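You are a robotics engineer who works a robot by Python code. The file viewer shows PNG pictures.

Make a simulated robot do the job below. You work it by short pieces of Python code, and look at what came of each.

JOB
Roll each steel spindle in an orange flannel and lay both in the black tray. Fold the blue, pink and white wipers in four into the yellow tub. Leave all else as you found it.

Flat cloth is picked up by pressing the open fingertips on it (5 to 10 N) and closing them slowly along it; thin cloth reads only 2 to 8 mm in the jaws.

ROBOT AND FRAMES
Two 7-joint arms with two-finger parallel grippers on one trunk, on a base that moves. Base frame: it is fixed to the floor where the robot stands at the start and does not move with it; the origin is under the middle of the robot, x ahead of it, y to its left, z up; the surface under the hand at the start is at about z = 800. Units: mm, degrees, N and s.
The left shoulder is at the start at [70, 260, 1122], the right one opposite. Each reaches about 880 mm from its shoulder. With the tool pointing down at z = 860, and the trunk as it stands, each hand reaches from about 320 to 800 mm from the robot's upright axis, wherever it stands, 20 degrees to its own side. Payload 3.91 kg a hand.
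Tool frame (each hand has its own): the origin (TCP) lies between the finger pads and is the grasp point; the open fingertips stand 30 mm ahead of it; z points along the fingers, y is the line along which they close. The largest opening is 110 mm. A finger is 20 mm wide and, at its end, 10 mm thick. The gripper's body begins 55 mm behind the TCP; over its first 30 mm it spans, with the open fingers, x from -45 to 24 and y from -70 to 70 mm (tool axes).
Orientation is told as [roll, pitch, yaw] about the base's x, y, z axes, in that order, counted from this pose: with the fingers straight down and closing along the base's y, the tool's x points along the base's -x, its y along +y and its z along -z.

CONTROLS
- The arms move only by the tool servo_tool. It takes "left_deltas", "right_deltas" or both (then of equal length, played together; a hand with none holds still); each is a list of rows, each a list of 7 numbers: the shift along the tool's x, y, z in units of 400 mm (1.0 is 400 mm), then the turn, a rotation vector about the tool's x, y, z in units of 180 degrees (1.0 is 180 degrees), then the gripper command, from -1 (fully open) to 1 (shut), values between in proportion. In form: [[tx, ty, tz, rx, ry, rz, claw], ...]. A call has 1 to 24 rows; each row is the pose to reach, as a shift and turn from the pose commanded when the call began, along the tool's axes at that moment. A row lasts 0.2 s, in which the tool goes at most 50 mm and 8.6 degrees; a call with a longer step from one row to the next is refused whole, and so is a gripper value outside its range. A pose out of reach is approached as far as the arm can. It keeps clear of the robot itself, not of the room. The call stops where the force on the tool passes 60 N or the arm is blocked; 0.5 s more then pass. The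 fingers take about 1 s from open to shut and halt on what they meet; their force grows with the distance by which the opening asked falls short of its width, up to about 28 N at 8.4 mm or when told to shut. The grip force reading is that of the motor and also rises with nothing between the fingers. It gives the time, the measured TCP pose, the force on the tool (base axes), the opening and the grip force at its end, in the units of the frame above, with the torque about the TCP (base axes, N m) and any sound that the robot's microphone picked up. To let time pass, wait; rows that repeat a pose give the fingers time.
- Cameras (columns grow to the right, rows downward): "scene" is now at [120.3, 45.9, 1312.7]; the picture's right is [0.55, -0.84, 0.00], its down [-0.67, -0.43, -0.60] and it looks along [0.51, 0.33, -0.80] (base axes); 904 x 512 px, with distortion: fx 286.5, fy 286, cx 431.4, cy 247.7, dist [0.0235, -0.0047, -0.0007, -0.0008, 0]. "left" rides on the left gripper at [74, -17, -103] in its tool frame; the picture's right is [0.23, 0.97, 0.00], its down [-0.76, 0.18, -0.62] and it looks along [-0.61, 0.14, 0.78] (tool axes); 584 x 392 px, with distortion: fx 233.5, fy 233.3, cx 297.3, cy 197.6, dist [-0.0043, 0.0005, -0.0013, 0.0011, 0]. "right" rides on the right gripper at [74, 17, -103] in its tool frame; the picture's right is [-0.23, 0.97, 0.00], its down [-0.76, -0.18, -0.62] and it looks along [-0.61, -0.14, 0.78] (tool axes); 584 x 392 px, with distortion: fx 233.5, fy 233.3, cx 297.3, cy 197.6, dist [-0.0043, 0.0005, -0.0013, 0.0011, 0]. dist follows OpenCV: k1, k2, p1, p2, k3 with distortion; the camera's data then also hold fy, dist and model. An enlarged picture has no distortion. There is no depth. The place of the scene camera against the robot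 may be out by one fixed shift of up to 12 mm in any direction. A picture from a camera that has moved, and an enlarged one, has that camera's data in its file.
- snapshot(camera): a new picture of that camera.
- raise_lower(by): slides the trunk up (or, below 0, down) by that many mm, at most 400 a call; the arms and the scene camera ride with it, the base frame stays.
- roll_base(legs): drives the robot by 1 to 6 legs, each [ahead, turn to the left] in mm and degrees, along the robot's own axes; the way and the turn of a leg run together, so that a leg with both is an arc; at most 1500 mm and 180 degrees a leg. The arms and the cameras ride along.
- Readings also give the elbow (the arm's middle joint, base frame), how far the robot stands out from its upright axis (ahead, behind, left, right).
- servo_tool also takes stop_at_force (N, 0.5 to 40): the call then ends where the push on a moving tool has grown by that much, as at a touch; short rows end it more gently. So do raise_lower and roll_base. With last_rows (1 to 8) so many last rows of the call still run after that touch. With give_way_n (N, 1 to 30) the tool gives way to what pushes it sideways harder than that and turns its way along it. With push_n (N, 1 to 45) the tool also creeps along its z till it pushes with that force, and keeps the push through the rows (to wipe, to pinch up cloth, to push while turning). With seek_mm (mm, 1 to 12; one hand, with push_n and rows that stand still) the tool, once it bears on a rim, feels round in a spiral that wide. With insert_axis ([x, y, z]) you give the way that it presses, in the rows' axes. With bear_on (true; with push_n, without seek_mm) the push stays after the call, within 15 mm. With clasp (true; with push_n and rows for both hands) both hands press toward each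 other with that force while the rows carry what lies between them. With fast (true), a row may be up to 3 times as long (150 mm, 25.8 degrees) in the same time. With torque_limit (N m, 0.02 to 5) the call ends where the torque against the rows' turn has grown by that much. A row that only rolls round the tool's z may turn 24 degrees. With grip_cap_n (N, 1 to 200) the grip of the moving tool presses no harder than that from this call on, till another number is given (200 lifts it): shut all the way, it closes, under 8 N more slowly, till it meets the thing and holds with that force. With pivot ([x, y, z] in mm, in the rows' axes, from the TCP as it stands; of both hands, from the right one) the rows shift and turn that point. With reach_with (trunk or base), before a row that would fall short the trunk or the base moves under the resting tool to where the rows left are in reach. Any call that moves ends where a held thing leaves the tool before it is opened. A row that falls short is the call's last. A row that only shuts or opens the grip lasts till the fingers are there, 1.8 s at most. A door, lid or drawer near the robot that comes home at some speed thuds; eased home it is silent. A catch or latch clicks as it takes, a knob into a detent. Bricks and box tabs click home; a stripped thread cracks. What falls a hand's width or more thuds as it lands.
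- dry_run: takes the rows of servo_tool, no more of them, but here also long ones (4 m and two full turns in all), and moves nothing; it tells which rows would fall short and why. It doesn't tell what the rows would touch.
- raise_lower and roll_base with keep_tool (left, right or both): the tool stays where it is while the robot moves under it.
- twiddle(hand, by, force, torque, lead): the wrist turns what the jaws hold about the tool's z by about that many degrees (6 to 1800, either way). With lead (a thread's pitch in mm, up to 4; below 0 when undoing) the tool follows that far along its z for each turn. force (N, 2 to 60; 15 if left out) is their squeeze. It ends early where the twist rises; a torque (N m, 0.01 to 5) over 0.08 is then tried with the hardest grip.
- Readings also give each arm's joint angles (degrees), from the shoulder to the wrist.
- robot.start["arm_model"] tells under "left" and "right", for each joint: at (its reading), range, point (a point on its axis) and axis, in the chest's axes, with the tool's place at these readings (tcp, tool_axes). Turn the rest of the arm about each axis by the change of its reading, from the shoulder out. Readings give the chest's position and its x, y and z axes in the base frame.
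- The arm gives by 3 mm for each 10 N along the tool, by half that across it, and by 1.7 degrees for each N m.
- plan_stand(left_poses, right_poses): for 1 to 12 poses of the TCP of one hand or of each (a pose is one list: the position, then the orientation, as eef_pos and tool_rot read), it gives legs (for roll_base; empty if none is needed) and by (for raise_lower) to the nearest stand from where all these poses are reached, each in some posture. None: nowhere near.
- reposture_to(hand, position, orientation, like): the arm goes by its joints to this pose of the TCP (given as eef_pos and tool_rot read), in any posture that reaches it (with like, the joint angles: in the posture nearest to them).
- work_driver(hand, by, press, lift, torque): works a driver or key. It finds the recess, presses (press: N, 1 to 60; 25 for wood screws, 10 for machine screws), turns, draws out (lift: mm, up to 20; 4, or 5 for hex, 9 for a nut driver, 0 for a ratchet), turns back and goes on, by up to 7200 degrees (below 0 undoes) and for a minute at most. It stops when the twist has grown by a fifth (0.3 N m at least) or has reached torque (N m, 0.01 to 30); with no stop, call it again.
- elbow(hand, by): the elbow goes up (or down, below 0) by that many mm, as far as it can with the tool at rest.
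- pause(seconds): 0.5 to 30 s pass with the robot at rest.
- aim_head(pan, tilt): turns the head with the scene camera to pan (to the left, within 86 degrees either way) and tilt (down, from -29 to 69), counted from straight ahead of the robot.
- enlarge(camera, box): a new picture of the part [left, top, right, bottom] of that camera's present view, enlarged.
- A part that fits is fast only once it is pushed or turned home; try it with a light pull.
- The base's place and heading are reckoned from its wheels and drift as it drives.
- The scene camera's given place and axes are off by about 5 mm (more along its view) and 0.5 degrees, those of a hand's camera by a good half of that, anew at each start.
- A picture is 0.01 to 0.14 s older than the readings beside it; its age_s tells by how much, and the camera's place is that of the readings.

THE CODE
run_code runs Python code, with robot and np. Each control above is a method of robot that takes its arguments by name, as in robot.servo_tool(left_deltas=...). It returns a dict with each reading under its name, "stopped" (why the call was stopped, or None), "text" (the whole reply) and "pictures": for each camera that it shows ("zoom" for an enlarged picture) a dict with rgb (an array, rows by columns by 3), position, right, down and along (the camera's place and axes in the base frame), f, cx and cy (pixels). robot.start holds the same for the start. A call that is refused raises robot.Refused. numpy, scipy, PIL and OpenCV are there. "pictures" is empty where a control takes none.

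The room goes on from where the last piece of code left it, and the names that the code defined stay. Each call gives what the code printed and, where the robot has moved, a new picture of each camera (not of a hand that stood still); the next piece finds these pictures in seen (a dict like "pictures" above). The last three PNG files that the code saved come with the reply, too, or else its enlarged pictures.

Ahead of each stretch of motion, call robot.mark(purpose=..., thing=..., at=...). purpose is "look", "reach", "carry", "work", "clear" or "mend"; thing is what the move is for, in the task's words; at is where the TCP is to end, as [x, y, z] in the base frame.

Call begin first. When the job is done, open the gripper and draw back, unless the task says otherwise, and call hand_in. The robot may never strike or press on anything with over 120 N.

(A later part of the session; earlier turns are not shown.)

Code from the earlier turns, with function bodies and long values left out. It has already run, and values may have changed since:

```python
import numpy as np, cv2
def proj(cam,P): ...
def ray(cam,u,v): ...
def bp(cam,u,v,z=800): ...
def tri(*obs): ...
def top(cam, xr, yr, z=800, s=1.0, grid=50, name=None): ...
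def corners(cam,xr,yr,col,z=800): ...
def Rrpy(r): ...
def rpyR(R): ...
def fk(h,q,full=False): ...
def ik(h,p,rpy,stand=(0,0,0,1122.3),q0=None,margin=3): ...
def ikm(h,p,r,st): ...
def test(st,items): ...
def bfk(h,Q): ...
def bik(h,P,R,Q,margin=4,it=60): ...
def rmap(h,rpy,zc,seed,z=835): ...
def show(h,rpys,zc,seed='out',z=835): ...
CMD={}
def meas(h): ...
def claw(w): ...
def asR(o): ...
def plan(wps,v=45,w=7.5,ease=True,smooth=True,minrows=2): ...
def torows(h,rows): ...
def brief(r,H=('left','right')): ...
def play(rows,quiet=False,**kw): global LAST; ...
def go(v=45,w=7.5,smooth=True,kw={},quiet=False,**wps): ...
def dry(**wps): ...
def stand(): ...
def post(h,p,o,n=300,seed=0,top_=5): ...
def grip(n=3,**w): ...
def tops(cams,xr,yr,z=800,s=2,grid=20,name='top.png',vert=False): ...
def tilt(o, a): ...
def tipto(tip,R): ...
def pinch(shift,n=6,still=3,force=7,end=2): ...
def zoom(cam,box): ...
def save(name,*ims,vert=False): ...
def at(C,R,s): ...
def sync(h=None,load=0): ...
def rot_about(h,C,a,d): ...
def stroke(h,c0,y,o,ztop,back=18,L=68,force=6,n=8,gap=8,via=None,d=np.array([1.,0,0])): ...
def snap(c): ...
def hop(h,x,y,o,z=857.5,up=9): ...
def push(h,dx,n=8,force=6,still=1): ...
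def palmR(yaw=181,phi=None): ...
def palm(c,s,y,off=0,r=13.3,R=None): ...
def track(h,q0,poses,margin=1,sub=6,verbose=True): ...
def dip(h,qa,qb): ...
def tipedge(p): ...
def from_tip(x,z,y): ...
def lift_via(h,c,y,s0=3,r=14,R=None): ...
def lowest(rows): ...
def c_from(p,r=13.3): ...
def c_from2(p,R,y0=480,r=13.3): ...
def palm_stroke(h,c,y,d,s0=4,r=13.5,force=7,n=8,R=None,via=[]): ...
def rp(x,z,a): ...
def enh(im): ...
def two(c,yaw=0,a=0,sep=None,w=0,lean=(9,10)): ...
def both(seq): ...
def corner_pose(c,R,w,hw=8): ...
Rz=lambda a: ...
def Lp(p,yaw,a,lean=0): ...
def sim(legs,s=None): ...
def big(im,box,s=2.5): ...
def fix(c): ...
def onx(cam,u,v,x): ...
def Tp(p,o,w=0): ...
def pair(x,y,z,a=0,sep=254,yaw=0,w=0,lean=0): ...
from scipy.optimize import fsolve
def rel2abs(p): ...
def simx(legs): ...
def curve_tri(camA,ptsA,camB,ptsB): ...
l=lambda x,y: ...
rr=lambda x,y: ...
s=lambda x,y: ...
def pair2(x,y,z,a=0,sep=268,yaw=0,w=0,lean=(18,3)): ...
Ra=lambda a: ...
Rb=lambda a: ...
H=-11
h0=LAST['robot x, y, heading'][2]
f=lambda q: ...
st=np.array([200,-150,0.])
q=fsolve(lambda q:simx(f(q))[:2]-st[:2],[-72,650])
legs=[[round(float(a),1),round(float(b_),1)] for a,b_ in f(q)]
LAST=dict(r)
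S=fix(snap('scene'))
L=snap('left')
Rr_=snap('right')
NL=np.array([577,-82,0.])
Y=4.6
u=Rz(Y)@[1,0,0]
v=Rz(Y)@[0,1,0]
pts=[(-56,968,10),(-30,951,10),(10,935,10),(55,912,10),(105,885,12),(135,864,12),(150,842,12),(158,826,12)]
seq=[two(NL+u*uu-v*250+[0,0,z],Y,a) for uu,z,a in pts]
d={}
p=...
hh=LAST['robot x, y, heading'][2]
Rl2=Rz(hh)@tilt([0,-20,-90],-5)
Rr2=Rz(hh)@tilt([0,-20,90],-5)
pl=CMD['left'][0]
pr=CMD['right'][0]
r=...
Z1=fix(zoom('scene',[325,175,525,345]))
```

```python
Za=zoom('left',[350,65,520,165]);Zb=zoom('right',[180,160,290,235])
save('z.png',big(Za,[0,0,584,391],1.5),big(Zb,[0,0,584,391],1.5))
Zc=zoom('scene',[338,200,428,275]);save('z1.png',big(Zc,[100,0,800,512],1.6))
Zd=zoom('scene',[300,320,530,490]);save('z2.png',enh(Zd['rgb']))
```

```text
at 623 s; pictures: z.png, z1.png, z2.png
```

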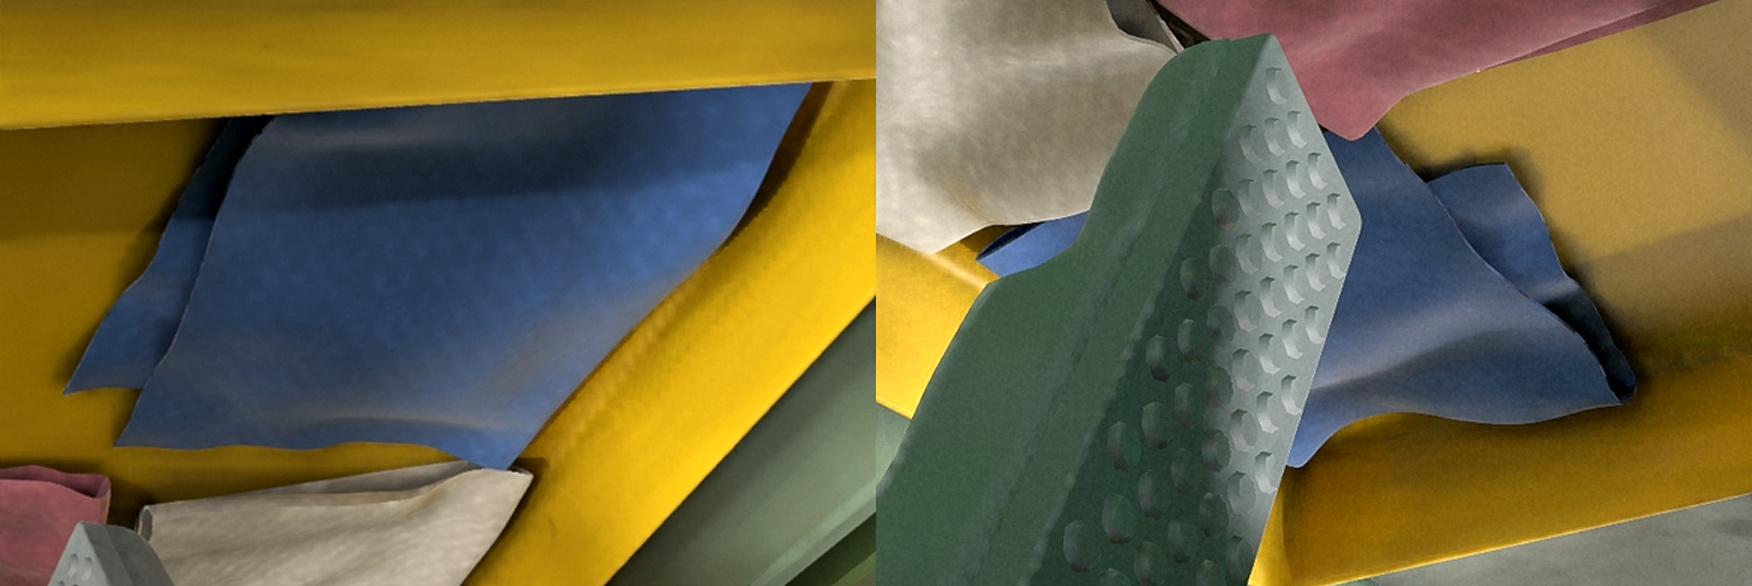

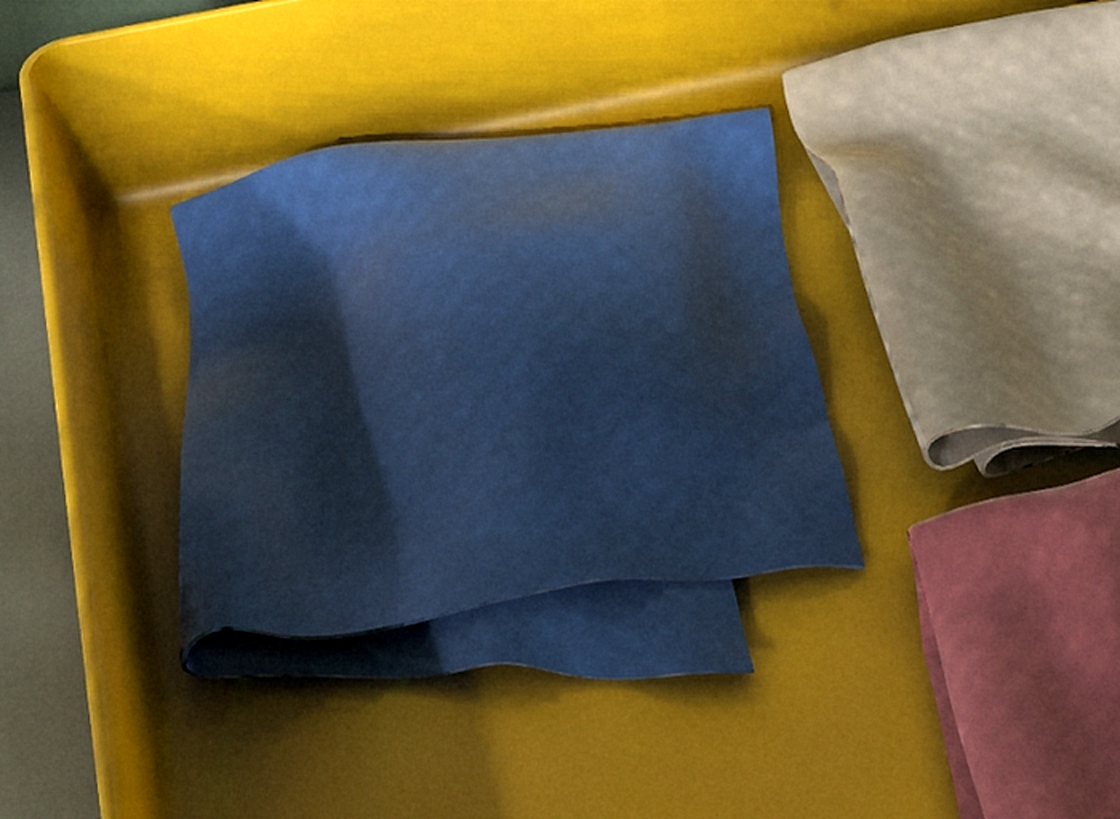

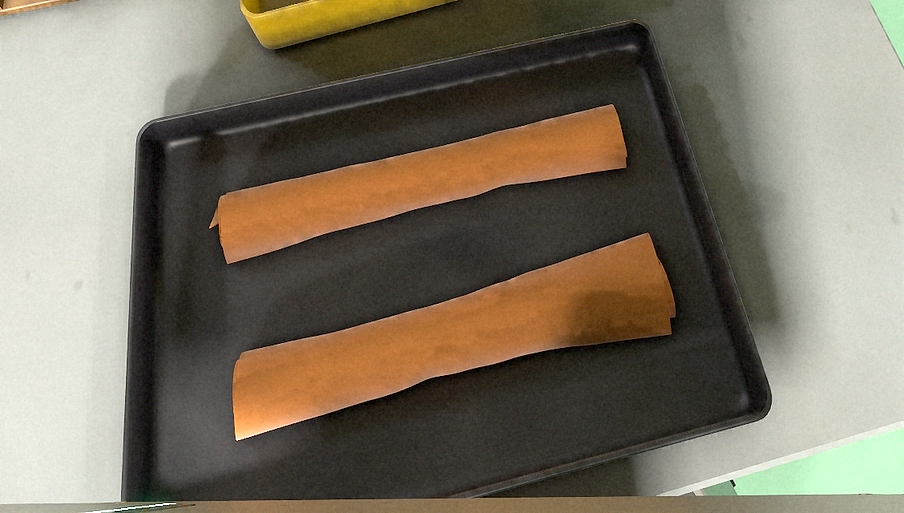

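```python
robot.mark(purpose='clear',thing='hands open',at=list(CMD['right'][0]))
r=grip(n=4,left=110,right=110)
Zb=zoom('right',[185,160,285,228]);save('z.png',big(Zb,[0,0,584,391],2.2))
```

```text
t 624.5 stopped None
 left [624.2, -17.2, 1048.9] [5.2, -19.8, -102.9] F[-0.5, -0.3, -0.5] T[-0.01, -0.06, -0.01] w110.0 g0.1 q[114, 54, -100, 137, -66, 14, 87]
 right [532.3, -478.4, 1050.6] [-5.4, -19.8, 80.6] F[0.0, -0.4, 0.1] T[0.03, 0.01, 0.02] w110.0 g0.1 q[114, 54, -99, 137, -66, 14, 87]
  left joints allow a turn about the tool's z of: [260.0, -80.0] | right joints allow a turn about the tool's z of: [80.0, -260.0] | stops so far: 1
at 625 s; pictures: scene, right, left, z.png
```

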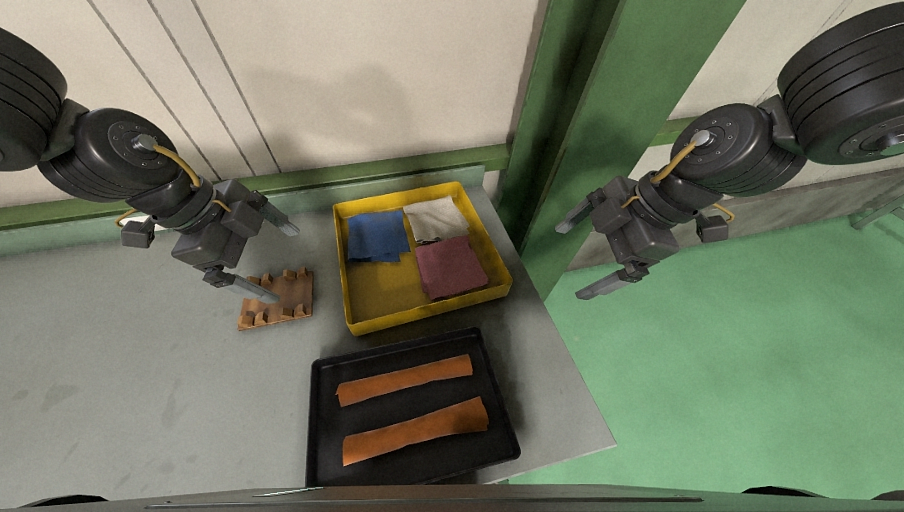

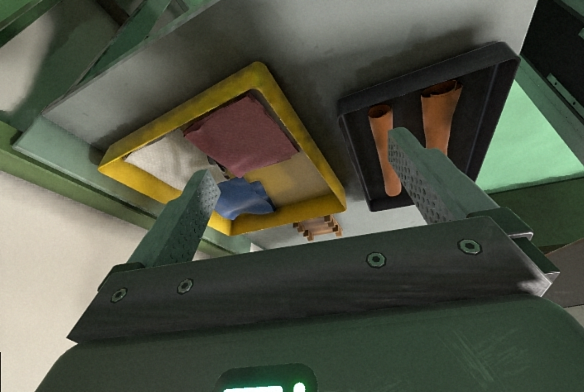

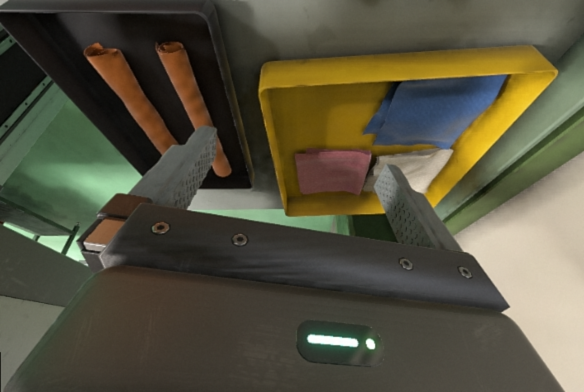

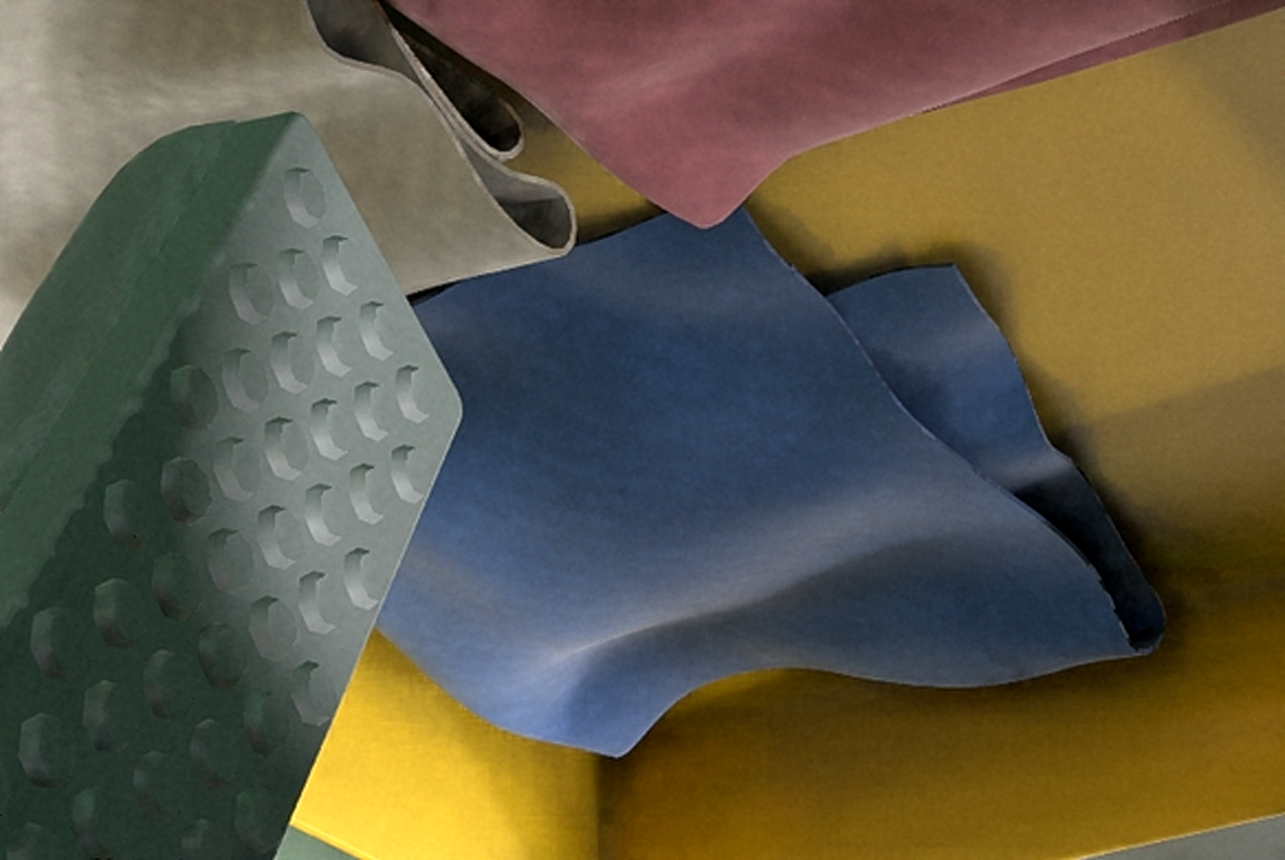

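Request:
hand_in()

```text
Handed in.
```

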